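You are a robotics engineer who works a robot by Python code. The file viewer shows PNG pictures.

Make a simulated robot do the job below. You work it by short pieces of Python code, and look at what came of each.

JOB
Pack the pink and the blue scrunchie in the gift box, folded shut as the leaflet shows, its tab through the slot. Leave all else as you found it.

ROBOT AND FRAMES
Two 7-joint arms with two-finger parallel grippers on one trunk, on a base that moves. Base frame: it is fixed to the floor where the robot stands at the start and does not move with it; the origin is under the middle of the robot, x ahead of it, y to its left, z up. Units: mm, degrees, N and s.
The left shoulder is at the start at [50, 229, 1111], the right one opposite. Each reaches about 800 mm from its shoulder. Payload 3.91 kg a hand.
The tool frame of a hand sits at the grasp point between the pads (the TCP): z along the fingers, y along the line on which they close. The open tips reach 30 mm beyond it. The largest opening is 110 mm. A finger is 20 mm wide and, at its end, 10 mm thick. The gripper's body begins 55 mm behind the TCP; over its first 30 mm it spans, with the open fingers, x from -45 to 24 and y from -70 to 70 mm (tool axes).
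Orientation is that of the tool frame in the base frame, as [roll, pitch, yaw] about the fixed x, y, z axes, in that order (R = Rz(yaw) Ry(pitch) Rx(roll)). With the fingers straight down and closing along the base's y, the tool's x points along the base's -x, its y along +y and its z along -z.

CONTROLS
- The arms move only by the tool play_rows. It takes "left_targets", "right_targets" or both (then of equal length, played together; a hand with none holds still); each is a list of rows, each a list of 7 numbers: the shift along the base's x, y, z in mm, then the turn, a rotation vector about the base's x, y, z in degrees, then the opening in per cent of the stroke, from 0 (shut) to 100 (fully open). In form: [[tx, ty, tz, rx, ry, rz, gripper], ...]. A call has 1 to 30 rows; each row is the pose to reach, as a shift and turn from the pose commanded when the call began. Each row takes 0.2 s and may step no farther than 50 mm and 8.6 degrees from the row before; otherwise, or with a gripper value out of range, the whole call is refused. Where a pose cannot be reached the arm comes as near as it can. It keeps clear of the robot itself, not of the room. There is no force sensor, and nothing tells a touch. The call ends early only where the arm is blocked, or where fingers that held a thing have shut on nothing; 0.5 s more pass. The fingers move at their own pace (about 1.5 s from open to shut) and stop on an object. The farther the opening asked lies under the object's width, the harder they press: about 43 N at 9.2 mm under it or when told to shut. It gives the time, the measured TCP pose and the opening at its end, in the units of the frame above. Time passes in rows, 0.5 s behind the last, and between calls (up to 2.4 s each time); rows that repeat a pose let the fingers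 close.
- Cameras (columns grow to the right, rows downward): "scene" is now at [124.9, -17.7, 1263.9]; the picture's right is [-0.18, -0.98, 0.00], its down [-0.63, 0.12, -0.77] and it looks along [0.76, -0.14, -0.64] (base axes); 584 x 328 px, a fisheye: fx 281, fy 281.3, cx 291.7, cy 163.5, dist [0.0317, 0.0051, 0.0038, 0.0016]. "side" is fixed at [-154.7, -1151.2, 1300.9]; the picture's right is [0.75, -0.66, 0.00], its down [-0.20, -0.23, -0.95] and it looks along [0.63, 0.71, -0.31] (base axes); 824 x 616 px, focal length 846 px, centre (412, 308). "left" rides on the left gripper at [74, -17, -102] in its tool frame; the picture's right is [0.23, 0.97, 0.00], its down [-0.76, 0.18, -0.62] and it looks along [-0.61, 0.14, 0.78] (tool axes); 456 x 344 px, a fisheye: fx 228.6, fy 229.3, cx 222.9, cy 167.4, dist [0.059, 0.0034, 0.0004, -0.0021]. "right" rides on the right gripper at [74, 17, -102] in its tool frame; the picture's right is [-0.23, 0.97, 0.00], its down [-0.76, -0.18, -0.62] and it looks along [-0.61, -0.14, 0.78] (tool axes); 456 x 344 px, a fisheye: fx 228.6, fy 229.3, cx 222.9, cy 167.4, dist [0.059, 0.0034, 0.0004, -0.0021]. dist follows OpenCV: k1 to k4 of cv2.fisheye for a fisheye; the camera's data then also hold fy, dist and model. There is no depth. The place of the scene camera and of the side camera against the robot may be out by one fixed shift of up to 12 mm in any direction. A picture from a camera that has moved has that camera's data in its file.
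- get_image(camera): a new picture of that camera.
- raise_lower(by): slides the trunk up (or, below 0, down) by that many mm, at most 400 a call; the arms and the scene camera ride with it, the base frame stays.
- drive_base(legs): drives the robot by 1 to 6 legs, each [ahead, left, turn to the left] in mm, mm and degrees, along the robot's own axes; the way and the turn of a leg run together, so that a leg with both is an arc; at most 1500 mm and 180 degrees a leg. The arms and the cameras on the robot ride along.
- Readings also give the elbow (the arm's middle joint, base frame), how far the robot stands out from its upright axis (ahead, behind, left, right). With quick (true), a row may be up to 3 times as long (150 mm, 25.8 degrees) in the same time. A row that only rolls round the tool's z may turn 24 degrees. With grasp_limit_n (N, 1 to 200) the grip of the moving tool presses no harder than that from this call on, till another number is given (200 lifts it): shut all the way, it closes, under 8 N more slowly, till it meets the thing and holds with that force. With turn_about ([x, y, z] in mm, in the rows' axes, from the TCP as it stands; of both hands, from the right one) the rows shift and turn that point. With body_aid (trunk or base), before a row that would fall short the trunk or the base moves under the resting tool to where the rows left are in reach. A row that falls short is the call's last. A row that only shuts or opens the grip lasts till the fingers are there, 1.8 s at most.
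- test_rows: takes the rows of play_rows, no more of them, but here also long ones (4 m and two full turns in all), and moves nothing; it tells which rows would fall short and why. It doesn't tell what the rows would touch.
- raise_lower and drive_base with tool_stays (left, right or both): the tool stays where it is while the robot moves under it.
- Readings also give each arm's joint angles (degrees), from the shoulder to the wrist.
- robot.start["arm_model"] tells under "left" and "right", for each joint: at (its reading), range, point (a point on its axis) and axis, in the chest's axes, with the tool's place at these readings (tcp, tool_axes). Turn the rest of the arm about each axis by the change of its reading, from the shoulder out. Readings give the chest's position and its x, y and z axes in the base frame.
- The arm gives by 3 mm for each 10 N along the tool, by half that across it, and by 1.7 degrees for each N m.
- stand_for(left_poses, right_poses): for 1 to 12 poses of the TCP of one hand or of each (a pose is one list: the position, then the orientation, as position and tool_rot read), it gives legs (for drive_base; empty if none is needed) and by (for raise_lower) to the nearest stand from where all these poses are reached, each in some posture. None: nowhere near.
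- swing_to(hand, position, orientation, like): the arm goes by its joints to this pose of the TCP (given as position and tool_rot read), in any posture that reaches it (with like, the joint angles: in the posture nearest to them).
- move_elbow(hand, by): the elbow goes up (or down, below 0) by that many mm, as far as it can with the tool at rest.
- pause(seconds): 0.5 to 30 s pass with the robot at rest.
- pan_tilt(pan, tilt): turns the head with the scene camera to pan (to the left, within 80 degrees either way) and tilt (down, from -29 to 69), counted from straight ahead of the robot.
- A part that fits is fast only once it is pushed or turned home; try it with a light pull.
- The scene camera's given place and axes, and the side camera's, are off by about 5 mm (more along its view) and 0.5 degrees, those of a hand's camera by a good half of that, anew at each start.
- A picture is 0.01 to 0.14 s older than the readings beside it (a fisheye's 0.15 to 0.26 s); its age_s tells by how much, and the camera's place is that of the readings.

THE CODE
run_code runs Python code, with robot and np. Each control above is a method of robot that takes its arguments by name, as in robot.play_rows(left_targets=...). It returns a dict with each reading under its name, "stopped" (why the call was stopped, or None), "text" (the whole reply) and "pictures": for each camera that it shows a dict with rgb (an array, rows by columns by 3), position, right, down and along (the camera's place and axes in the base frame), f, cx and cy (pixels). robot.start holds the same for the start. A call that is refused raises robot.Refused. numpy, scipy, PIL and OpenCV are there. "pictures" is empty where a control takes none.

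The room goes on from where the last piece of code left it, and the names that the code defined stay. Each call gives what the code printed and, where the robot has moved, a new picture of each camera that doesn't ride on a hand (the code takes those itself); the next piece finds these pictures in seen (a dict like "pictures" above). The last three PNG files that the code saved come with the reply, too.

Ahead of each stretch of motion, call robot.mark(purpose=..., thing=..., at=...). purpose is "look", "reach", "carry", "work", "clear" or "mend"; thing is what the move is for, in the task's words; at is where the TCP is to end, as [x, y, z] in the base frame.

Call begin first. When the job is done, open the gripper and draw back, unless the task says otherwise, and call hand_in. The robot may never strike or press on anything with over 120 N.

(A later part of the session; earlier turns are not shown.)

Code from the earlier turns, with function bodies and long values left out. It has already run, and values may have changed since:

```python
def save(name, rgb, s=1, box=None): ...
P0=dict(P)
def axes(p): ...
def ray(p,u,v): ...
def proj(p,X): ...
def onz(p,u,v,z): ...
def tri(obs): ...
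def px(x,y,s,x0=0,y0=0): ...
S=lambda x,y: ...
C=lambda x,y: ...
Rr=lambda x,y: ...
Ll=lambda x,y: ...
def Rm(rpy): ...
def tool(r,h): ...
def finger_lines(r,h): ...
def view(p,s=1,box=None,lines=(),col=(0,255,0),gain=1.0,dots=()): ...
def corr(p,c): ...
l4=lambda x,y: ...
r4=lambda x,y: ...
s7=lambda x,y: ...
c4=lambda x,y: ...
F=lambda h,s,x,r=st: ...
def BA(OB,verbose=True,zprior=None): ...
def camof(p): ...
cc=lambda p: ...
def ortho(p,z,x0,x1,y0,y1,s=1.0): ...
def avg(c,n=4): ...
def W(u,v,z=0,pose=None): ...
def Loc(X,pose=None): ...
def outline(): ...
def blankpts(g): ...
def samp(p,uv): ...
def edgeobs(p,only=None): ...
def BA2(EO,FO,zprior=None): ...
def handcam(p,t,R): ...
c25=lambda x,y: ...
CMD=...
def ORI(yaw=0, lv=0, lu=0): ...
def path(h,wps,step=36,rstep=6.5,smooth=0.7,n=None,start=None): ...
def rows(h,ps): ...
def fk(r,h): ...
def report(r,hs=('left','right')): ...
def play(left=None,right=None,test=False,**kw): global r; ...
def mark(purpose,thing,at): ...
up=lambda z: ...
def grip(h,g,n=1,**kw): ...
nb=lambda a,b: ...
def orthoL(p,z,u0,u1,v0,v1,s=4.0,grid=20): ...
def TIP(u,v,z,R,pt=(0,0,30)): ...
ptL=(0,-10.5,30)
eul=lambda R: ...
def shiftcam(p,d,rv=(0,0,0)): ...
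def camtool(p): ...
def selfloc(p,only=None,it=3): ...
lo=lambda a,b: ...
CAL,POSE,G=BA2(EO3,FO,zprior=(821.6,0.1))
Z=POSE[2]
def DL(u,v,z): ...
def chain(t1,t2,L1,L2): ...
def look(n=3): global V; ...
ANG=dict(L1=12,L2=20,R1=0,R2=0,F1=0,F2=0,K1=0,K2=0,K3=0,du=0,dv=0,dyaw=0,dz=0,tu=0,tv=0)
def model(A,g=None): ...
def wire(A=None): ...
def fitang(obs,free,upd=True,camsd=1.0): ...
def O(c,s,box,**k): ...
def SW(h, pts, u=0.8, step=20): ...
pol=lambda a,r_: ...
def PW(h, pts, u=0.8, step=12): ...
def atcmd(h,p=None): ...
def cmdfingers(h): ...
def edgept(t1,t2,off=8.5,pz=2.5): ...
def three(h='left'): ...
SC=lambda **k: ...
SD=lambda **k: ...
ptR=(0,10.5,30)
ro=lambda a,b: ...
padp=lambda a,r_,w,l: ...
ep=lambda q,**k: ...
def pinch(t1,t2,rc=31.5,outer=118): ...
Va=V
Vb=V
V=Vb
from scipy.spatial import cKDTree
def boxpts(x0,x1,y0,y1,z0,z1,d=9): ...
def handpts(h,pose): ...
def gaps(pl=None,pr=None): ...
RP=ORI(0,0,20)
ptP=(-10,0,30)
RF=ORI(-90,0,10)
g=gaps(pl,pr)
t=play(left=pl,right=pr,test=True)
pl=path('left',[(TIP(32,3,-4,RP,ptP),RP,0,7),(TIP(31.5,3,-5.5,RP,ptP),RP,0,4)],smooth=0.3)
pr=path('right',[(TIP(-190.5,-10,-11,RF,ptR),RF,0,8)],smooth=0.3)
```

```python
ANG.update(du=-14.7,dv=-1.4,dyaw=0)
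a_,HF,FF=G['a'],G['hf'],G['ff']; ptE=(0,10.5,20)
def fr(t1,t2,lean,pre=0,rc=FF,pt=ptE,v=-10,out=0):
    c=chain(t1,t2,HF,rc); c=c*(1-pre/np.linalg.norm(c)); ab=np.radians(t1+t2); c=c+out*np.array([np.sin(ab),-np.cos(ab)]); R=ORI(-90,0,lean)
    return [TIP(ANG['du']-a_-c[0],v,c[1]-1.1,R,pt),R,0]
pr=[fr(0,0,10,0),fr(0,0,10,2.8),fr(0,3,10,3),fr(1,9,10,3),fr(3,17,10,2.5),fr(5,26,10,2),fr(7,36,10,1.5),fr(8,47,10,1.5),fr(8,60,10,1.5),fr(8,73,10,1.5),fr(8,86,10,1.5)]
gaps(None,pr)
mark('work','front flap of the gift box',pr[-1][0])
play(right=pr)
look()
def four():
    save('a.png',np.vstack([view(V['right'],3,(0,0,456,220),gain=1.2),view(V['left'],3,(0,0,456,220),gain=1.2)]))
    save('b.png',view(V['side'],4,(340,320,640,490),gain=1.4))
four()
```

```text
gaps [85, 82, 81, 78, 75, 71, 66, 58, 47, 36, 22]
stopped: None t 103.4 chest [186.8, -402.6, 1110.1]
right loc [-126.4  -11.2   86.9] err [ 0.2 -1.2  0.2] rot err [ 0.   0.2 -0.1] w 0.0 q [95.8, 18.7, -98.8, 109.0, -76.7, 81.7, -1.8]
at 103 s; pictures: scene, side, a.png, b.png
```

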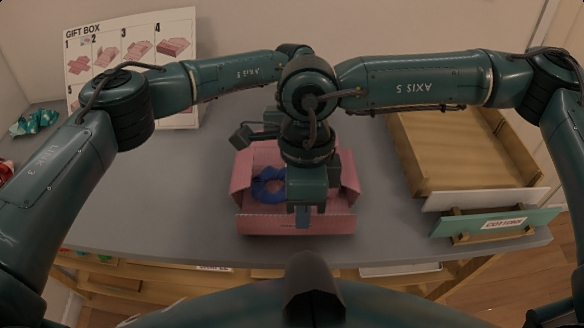

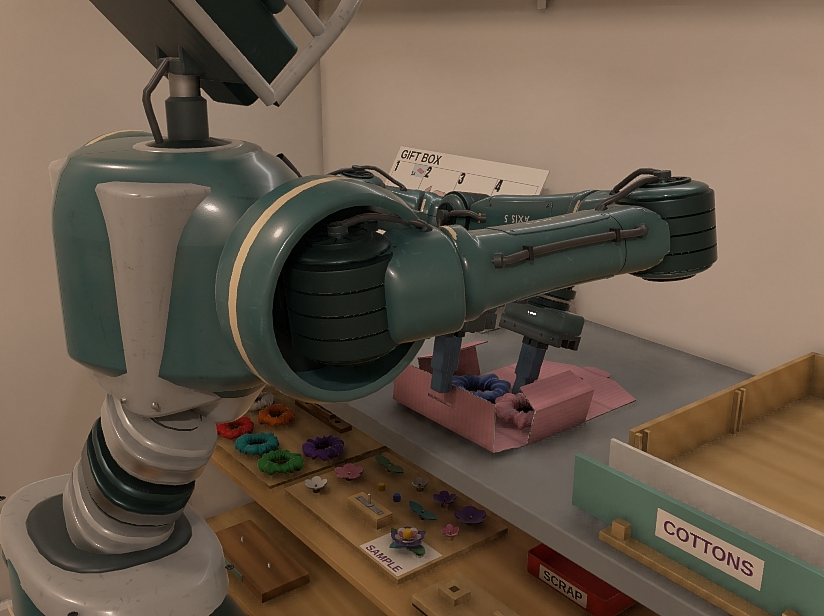

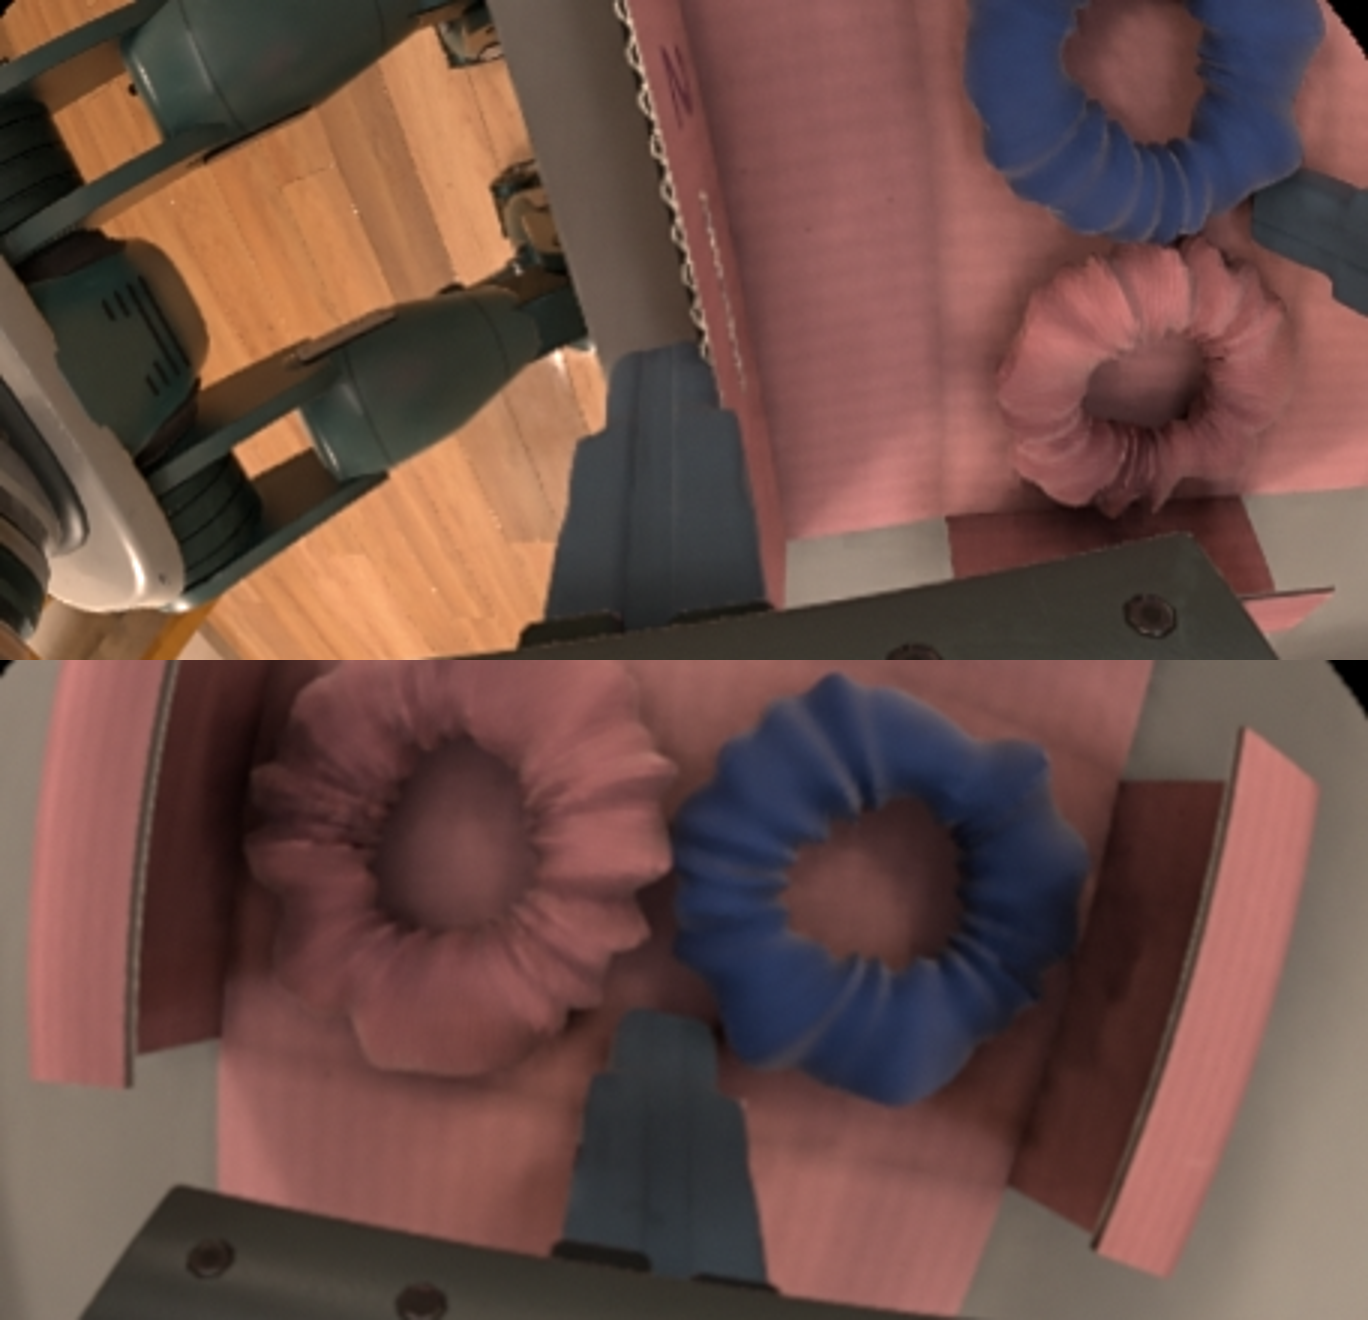

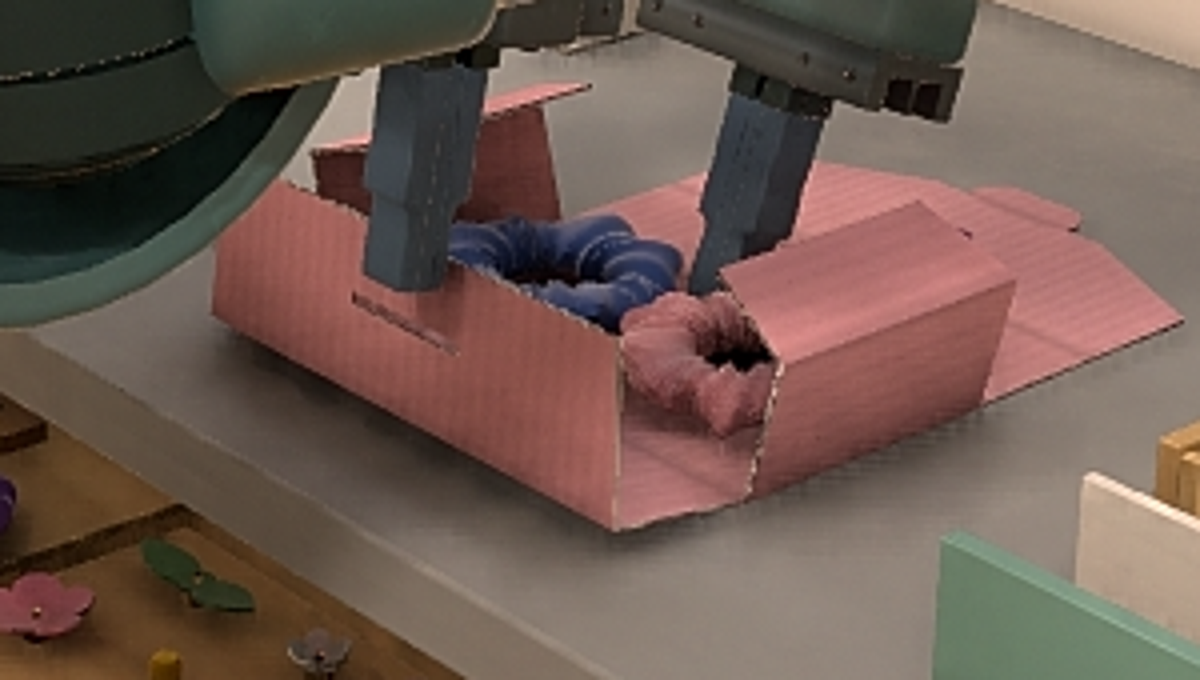

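```python
fc=lambda t1,t2,l:fr(t1,t2,l,0,48.5,ptR,out=1.2)
pr=[fc(8,95,2),fc(8,105,-5),fc(7,118,-10),fc(5,132,-13),fc(4,146,-13),fc(2,160,-11),fc(1,168,-8),fc(0,174.5,-5)]
print(Loc(pr[-1][0]+pr[-1][1]@np.array(ptR)))
if gaps(None,pr)>15:
    mark('work','front flap of the gift box',pr[-1][0])
    play(right=pr)
    look(); four()
```

```text
[-77.1 -10.    4.7]
gaps [30, 34, 33, 32, 28, 22, 15, 9]
at 103 s; pictures: none, as the robot has not moved
```

```python
pr=[fc(8,95,2),fc(8,105,-5),fc(7,118,-10),fc(5,132,-13),fc(4,146,-13),fc(2,159,-13),fc(1,166,-13),fc(0,171,-13)]
print(Loc(pr[-1][0]+pr[-1][1]@np.array(ptR)),Loc(pr[-1][0]+pr[-1][1]@np.array(ptL)))
if gaps(None,pr)>15:
    mark('work','front flap of the gift box',pr[-1][0])
    play(right=pr)
    look(); four()
    save('c.png',view(V['side'],10,(440,380,560,465),gain=1.4))
```

```text
[-77.6 -10.    7.7] [-98.  -10.    2.9]
gaps [30, 34, 33, 32, 28, 27, 26, 27]
stopped: None t 105.4 chest [185.5, -403.4, 1109.6]
right loc [-95.1  -9.9  36.4] err [-0.5  0.1  1.9] rot err [-0.1 -0.1 -0.1] w 0.0 q [97.0, 15.8, -109.6, 115.8, -104.9, 73.8, 13.2]
at 106 s; pictures: scene, side, a.png, b.png, c.png
```

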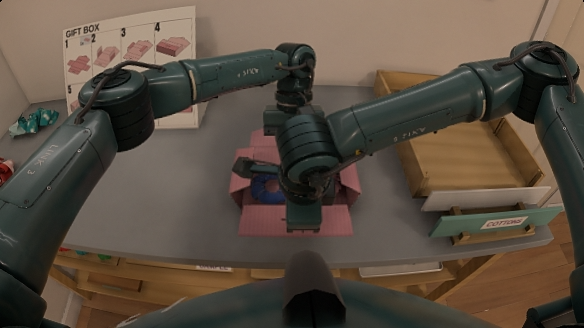

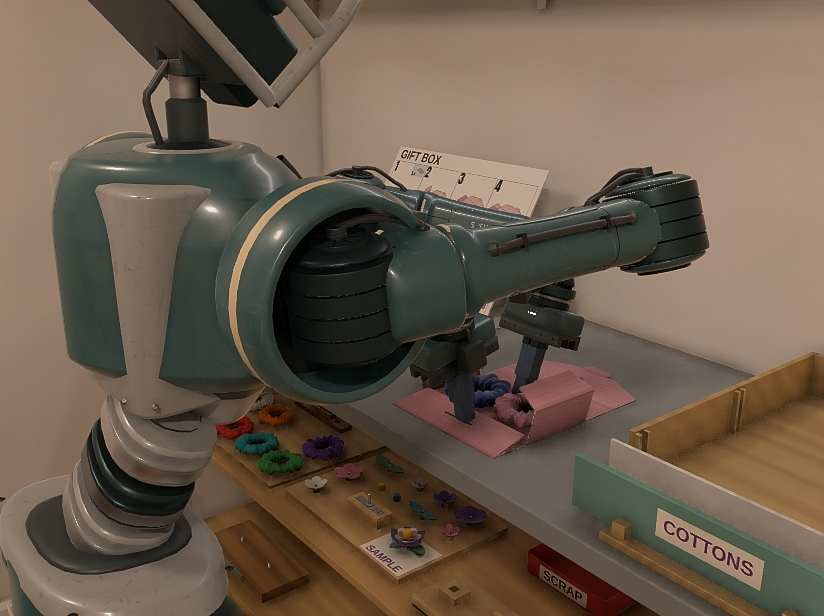

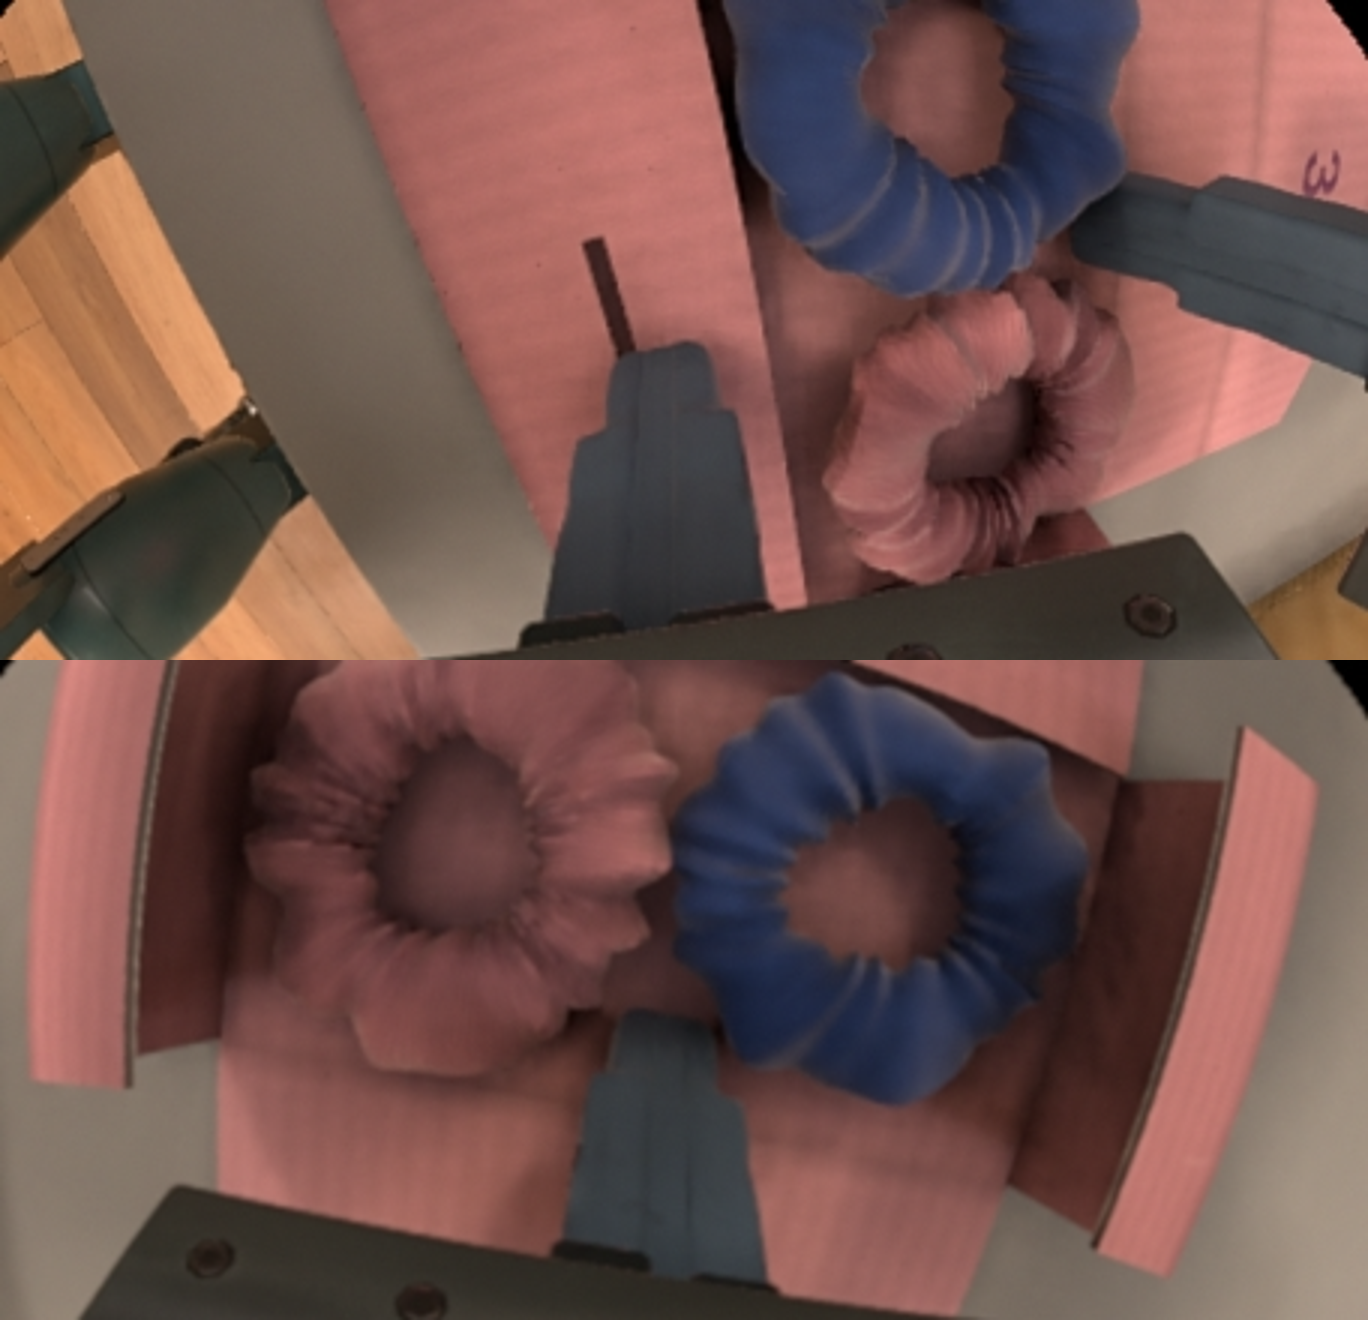

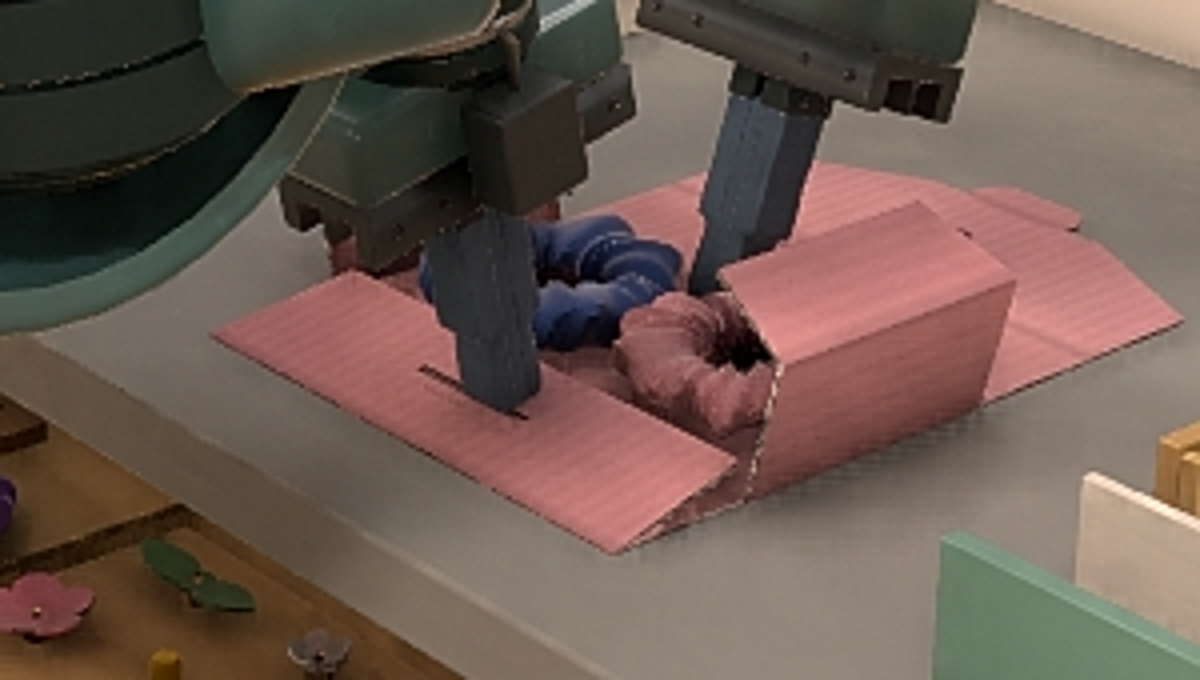

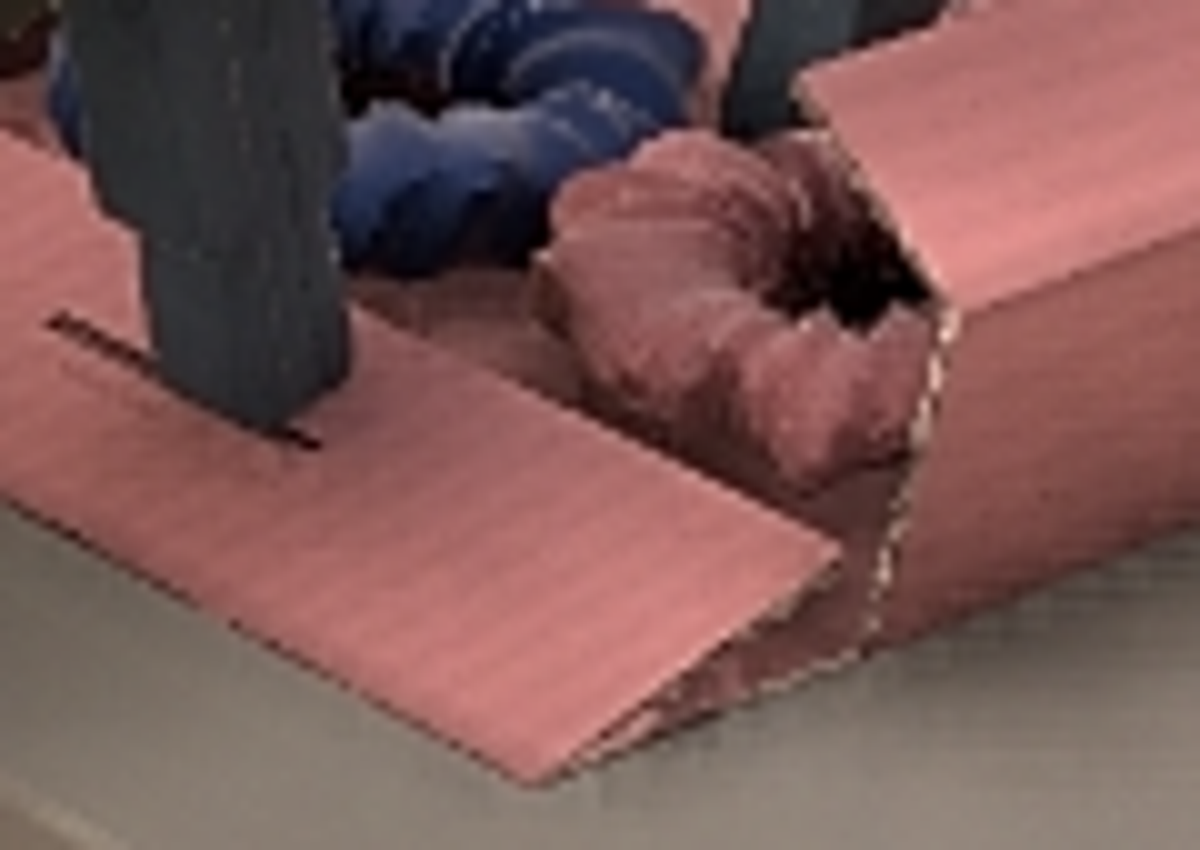

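```python
p0,R0=CMD['right'][:2]
pr=[[p0+up(-4.5),R0,0]]
mark('work','front flap of the gift box',pr[-1][0])
play(right=pr)
sd1=avg('side',3)
WL=24; RA=ORI(-90,0,-25); po=(0,WL/2+10.5,30); VA=-62
def fa(t1,t2,rc=30.5,out=1.2):
    c=chain(t1,t2,HF,rc); ab=np.radians(t1+t2); c=c+out*np.array([np.sin(ab),-np.cos(ab)])
    return [TIP(ANG['du']-a_-c[0],VA,c[1]-1.1,RA,po),RA,WL/1.1]
wp=[(*fc(0,155,-13),16),(*fc(0,132,-14),20),(*fc(0,108,-16),20),(*fc(0,84,-18),18),(*fa(0,90,31,6),22)]
pr=path('right',wp,smooth=0.35)
gaps(None,pr)
mark('reach','front wall of the gift box',pr[-1][0])
play(right=pr)
look(); four()
save('c.png',view(sd1,8,(440,380,560,465),gain=1.4))
```

```text
stopped: None t 106.0 chest [185.1, -403.5, 1109.8]
right loc [-94.3 -10.2  36.4] err [ 0.3 -0.2  6.4] rot err [-0.1 -0.2 -0.1] w 0.0 q [96.8, 15.7, -109.8, 115.7, -105.4, 73.8, 13.4]
gaps [28, 29, 39, 54, 72, 84, 93, 101, 104]
stopped: None t 108.3 chest [185.5, -402.9, 1112.2]
right loc [-164.7  -62.3   48.7] err [-0.3 -0.3  1.1] rot err [ 0.2 -0.1  0. ] w 24.0 q [100.3, 18.6, -115.9, 140.2, -122.8, 82.4, 37.2]
at 108 s; pictures: scene, side, a.png, b.png, c.png
```

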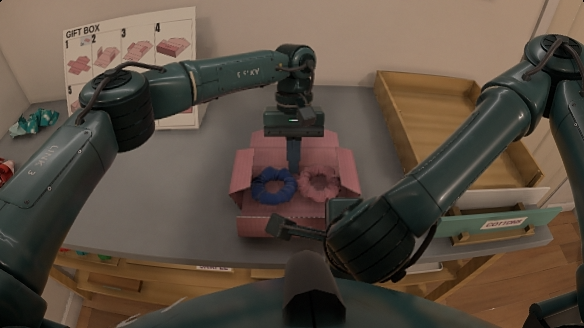

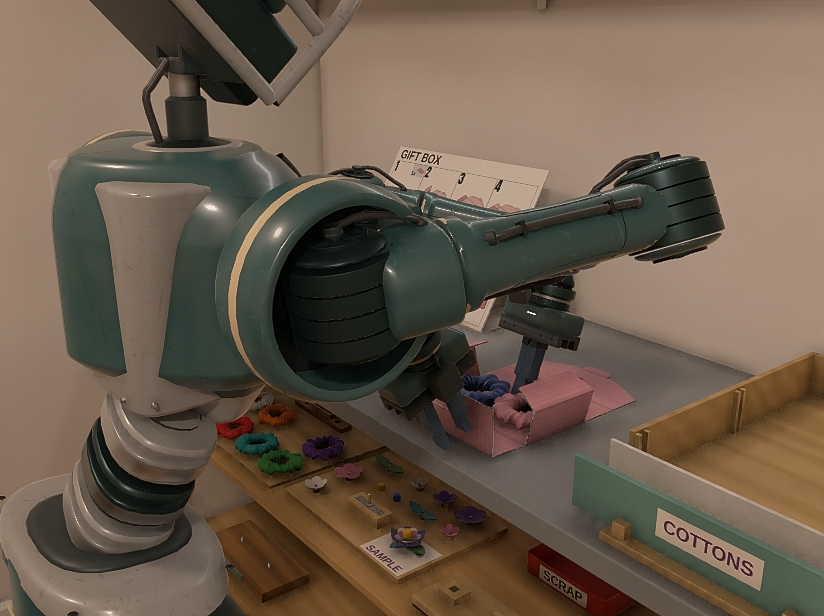

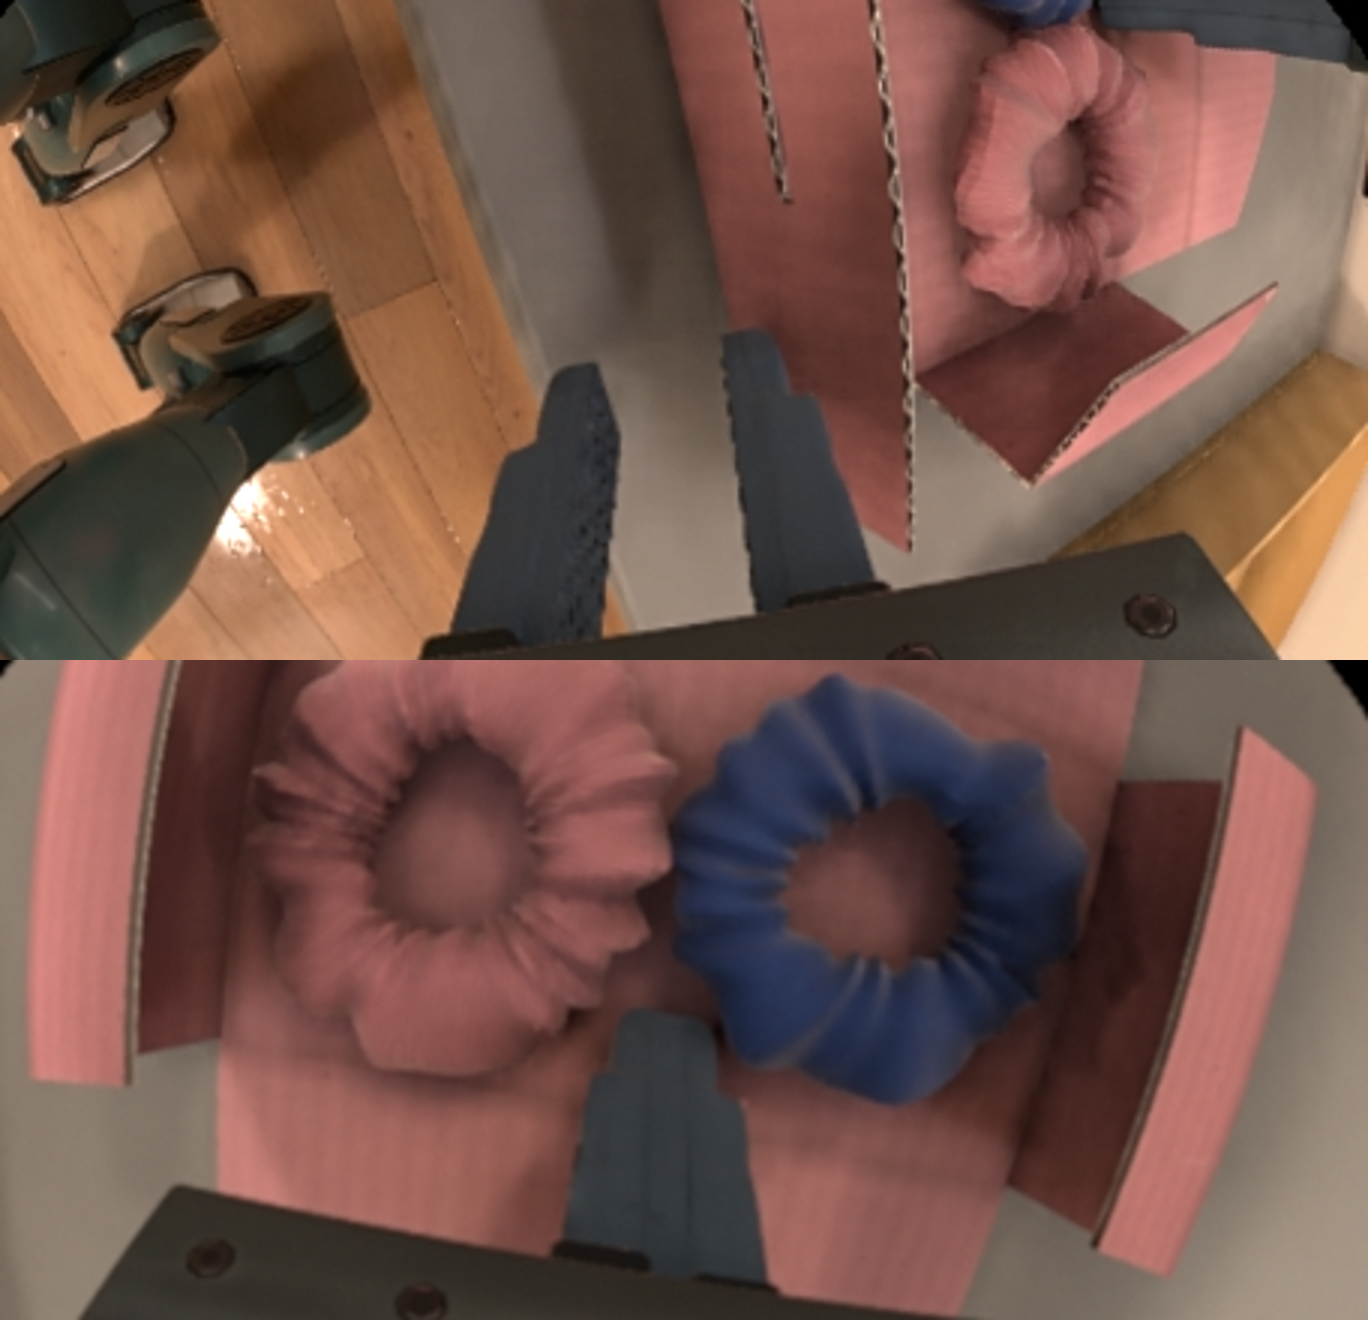

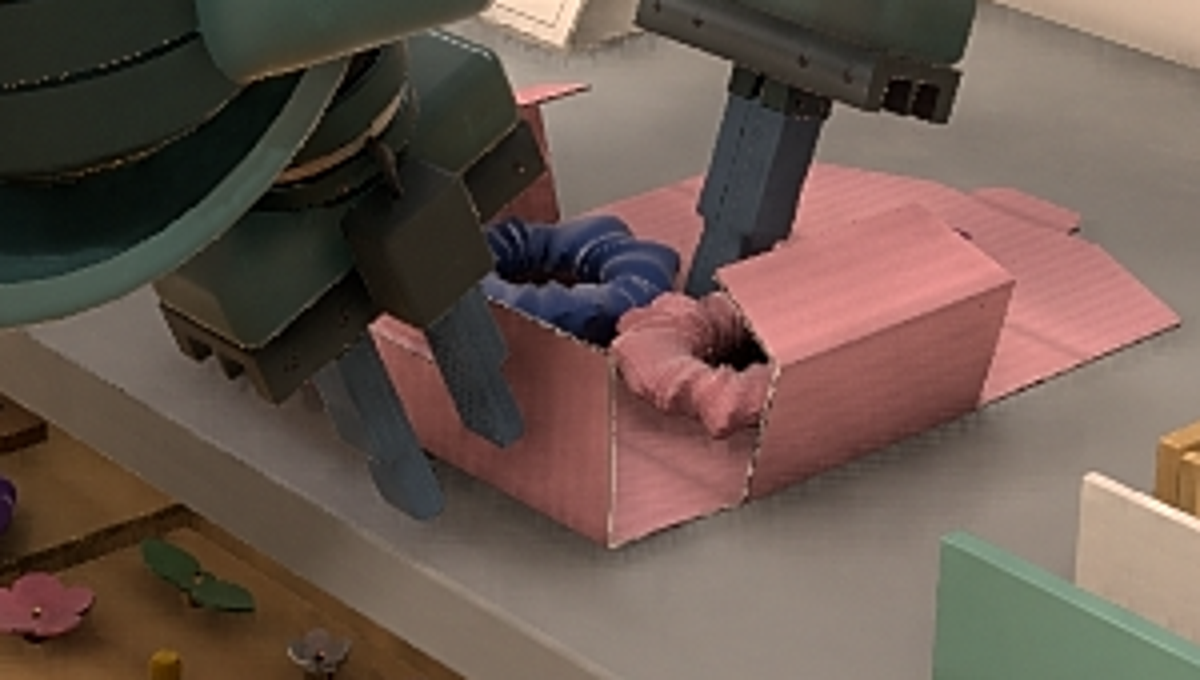

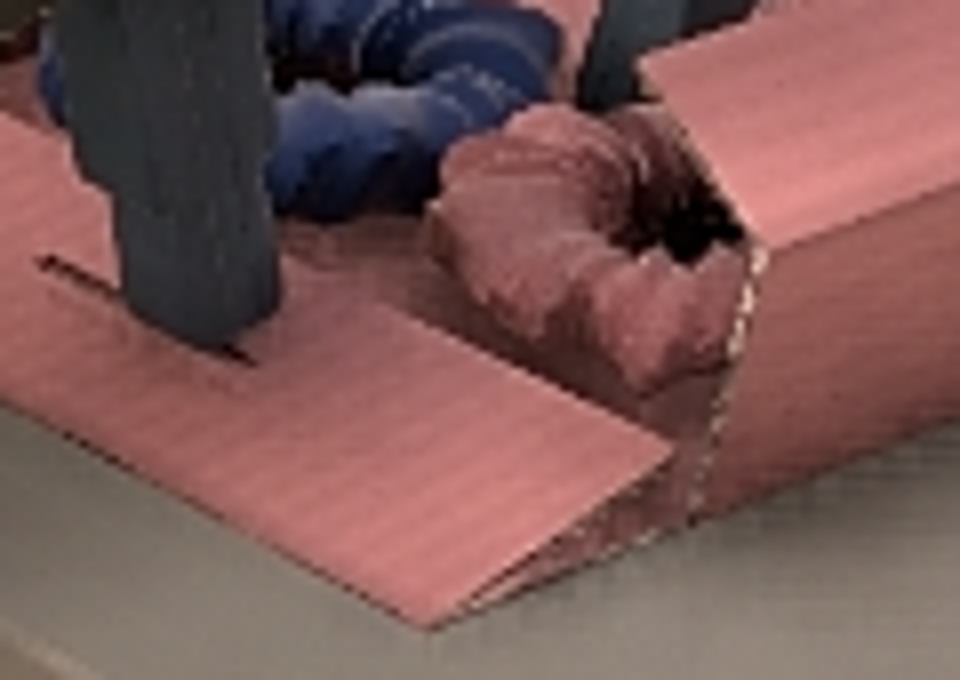

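```python
ANG.update(F1=2,F2=88)
S4=lambda **k:O('side',4,(340,320),**k); R3=lambda **k:O('right',3,(0,0),**k); L3=lambda **k:O('left',3,(0,0),**k)
fitang(S4(F1R=(612,546),F2R=(613,350),B_nR=(747,500),R1n=(775,363),R2n=(718,272),R1f=(1013,282),K2R=(1181,323))+R3(F2R=(910,550),B_nR=(919,383),R1n=(1032,484),R1f=(1275,285),SR=(786,202)),['F1','F2','du','dv','dyaw','R1','R2'])
pp=(0,WL/2,30)
def fb(u,z,w=WL,R=RA): return [TIP(ANG['du']+u,VA,z,R,(0,w/2,30)),R,w/1.1]
pr=[fa(*q) for q in [(2,92),(8,97),(18,100),(31,101),(44,102),(56,102)]]
def fp(t1,t2):
    c=chain(t1,t2,HF,20.5); return fb(-a_-c[0],c[1]+0.5)
pr+=[fp(67,101),fp(76,98),fp(83,95),fp(87,92)]
print([Loc(p[0]) for p in pr])
if gaps(None,pr)>15:
    mark('work','front wall and flap 2 of the gift box',pr[-1][0])
    play(right=pr)
    look(); four()
    save('c.png',view(V['scene'],6,(190,110,410,240),gain=1.4))
```

```text
{'F1': 1.7, 'F2': 90.5, 'du': -16.1, 'dv': -0.8, 'dyaw': 0.7, 'R1': 77.3, 'R2': 79.9} res px [ 0.9  2.1  0.7  0.9  1.3  2.3  0.4  0.7  3.4  1.6 26.7  0.3] cam [-0.4  0.6  0.4  0.4 -0.6  1.2]
[array([-158.8,  -62. ,   49. ]), array([-152.5,  -62. ,   53.9]), array([-143.8,  -62. ,   60.9]), array([-132.4,  -62. ,   68.1]), array([-119.8,  -62. ,   72.5]), array([-107.9,  -62. ,   74.3]), array([-96.9, -62. ,  77.1]), array([-88.5, -62. ,  77.7]), array([-81.8, -62. ,  77.5]), array([-78. , -62. ,  77.4])]
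gaps [99, 91, 81, 69, 56, 44, 33, 25, 18, 15]
at 108 s; pictures: none, as the robot has not moved
```

```python
VA=-68; ANG.update(du=-15.5,dyaw=0.4)
pr=[fa(*q) for q in [(2,90),(8,97),(18,100),(31,101),(44,102),(56,102)]]+[fp(67,101),fp(76,98),fp(83,95),fp(87,92)]
if gaps(None,pr)>15:
    mark('work','front wall and flap 2 of the gift box',pr[-1][0])
    play(right=pr)
    look(); four()
    save('c.png',view(V['scene'],6,(190,110,410,240),gain=1.4))
```

```text
gaps [99, 91, 81, 69, 56, 44, 34, 26, 20, 16]
stopped: None t 110.6 chest [185.4, -402.9, 1111.7]
right loc [-77.6 -68.3  77.9] err [-0.2 -0.3  0.5] rot err [ 0.1 -0.   0. ] w 24.0 q [105.8, 26.3, -113.7, 128.1, -114.5, 74.0, 17.1]
at 111 s; pictures: scene, side, a.png, b.png, c.png
```

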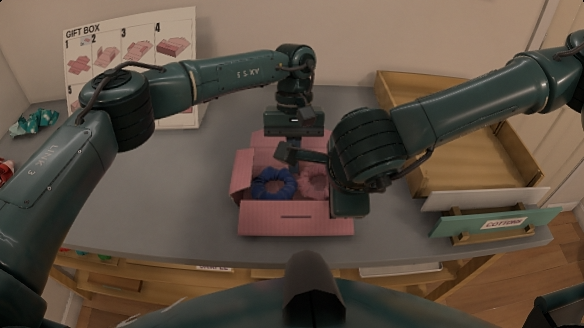

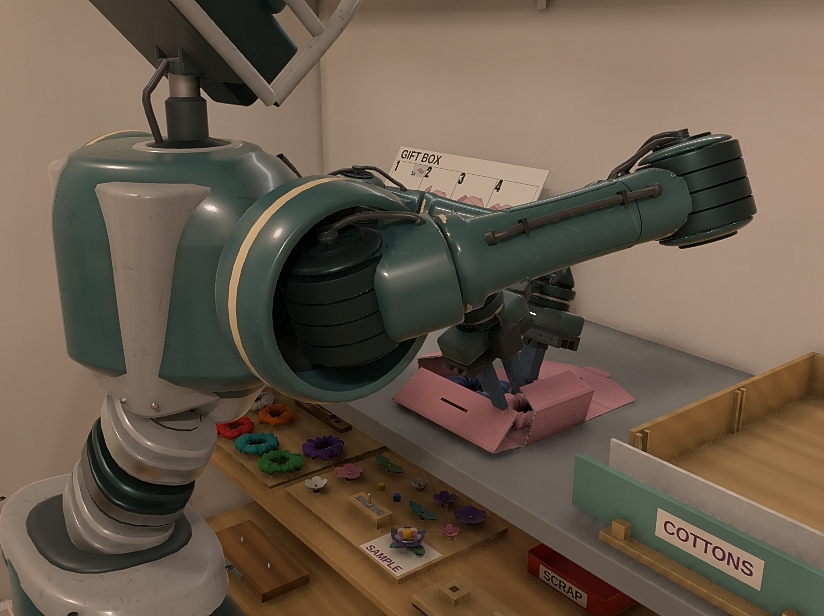

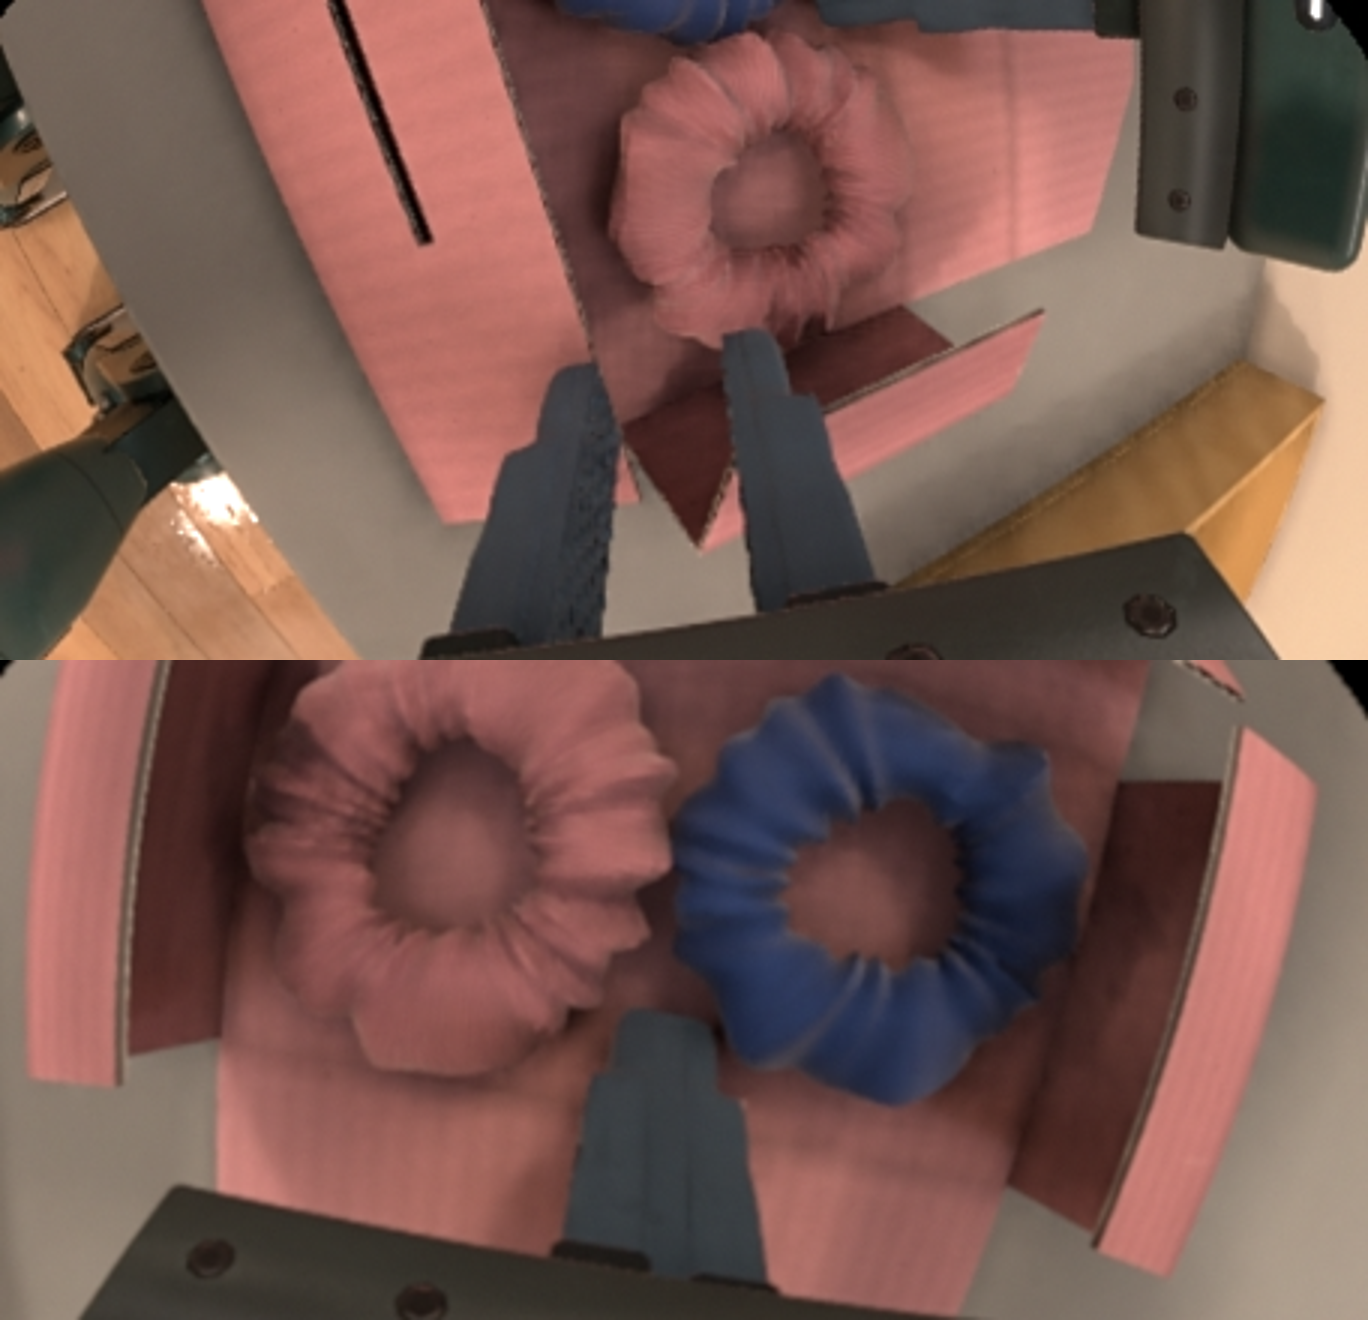

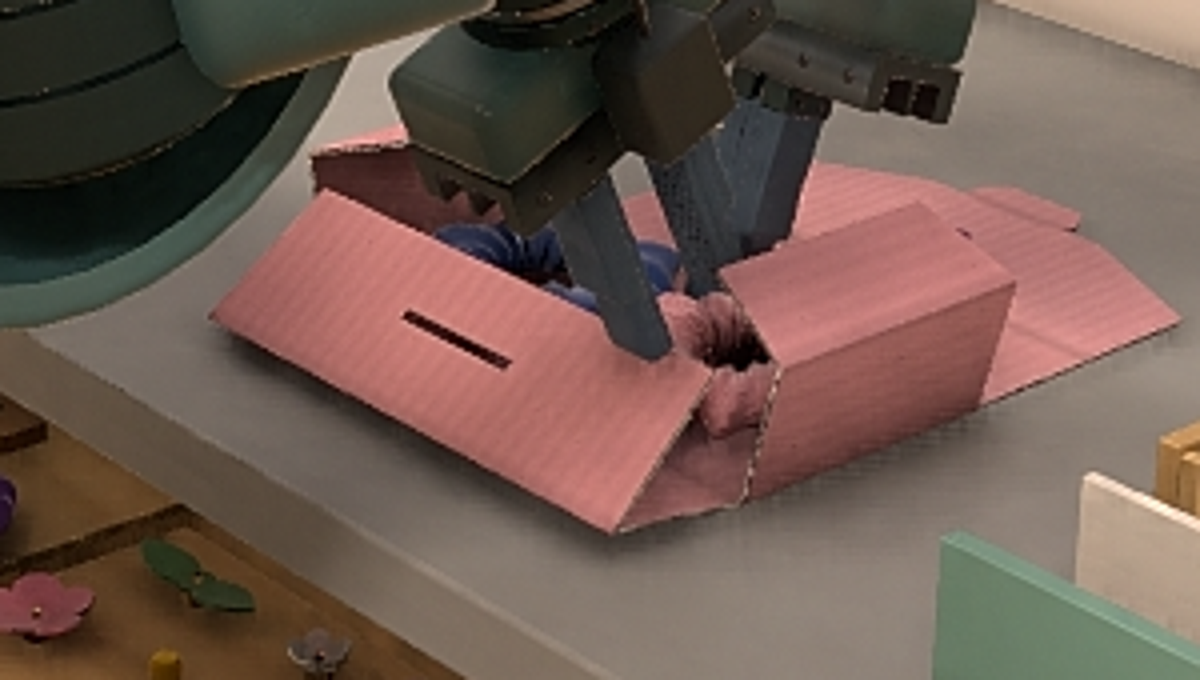

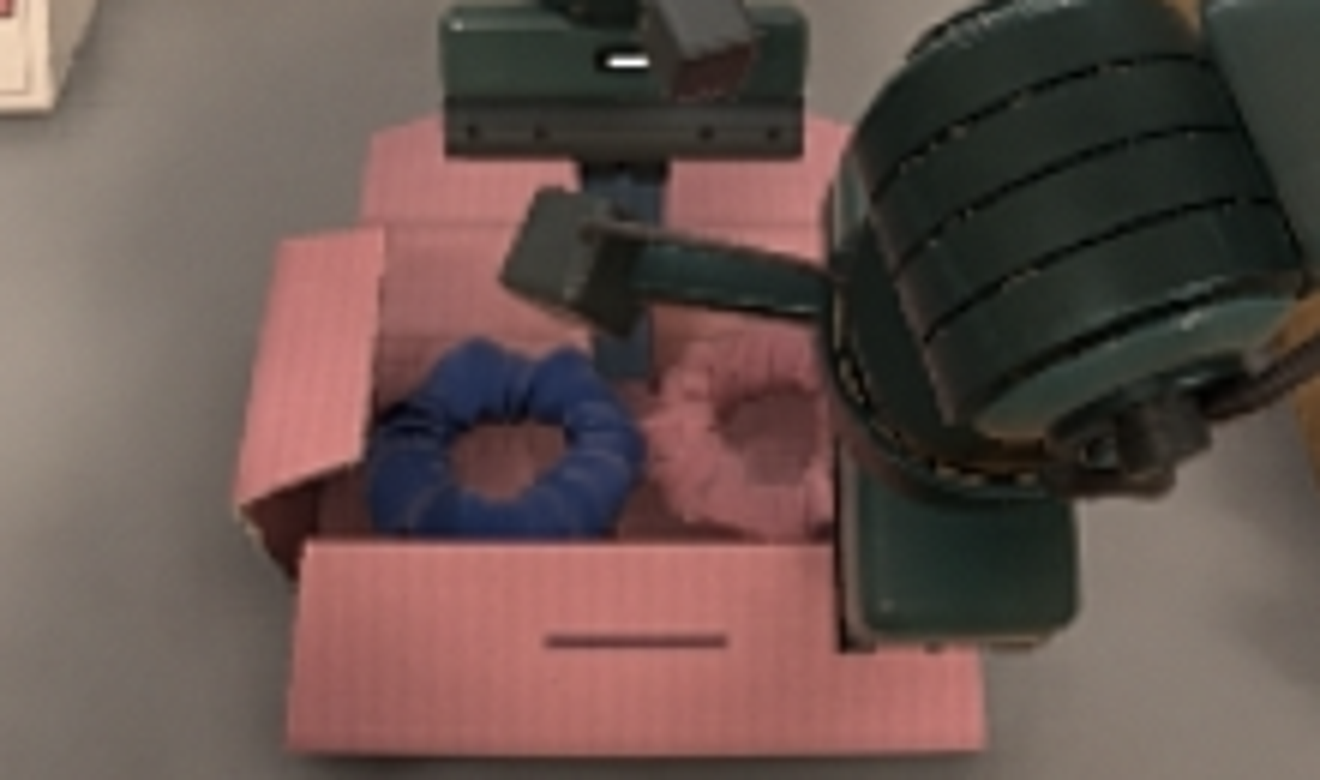

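```python
R0_=ORI(-90,0,0)
wp=[(TIP(-98,-64,66,ORI(-90,0,-20),(0,-12,30)),ORI(-90,0,-20),WL/1.1,18),(TIP(-130,-56,78,ORI(-90,0,-12),(0,-12,30)),ORI(-90,0,-12),WL/1.1,22),
(TIP(-133,-48,74,ORI(-90,0,-6),ptR),ORI(-90,0,-6),0,20),(TIP(-133,-40,10,R0_,ptR),R0_,0,22),(TIP(-131.5,-40,-2,R0_,ptR),R0_,0,8)]
pr=path('right',wp,smooth=0.35)
mark('mend','front wall of the gift box',pr[-1][0])
play(right=pr)
look(); four()
save('c.png',orthoL(handcam(V['right'],*CMD['right'][:2]),2,-170,-50,-110,50,6,10))
```

```text
stopped: None t 113.1 chest [185.4, -403.0, 1112.4]
right loc [-142.6  -41.1   27.8] err [-0.6 -1.1 -0.2] rot err [-0.1 -0.1 -0.1] w 0.0 q [96.8, 21.4, -111.1, 120.5, -94.0, 70.9, 8.7]
at 113 s; pictures: scene, side, a.png, b.png, c.png
```

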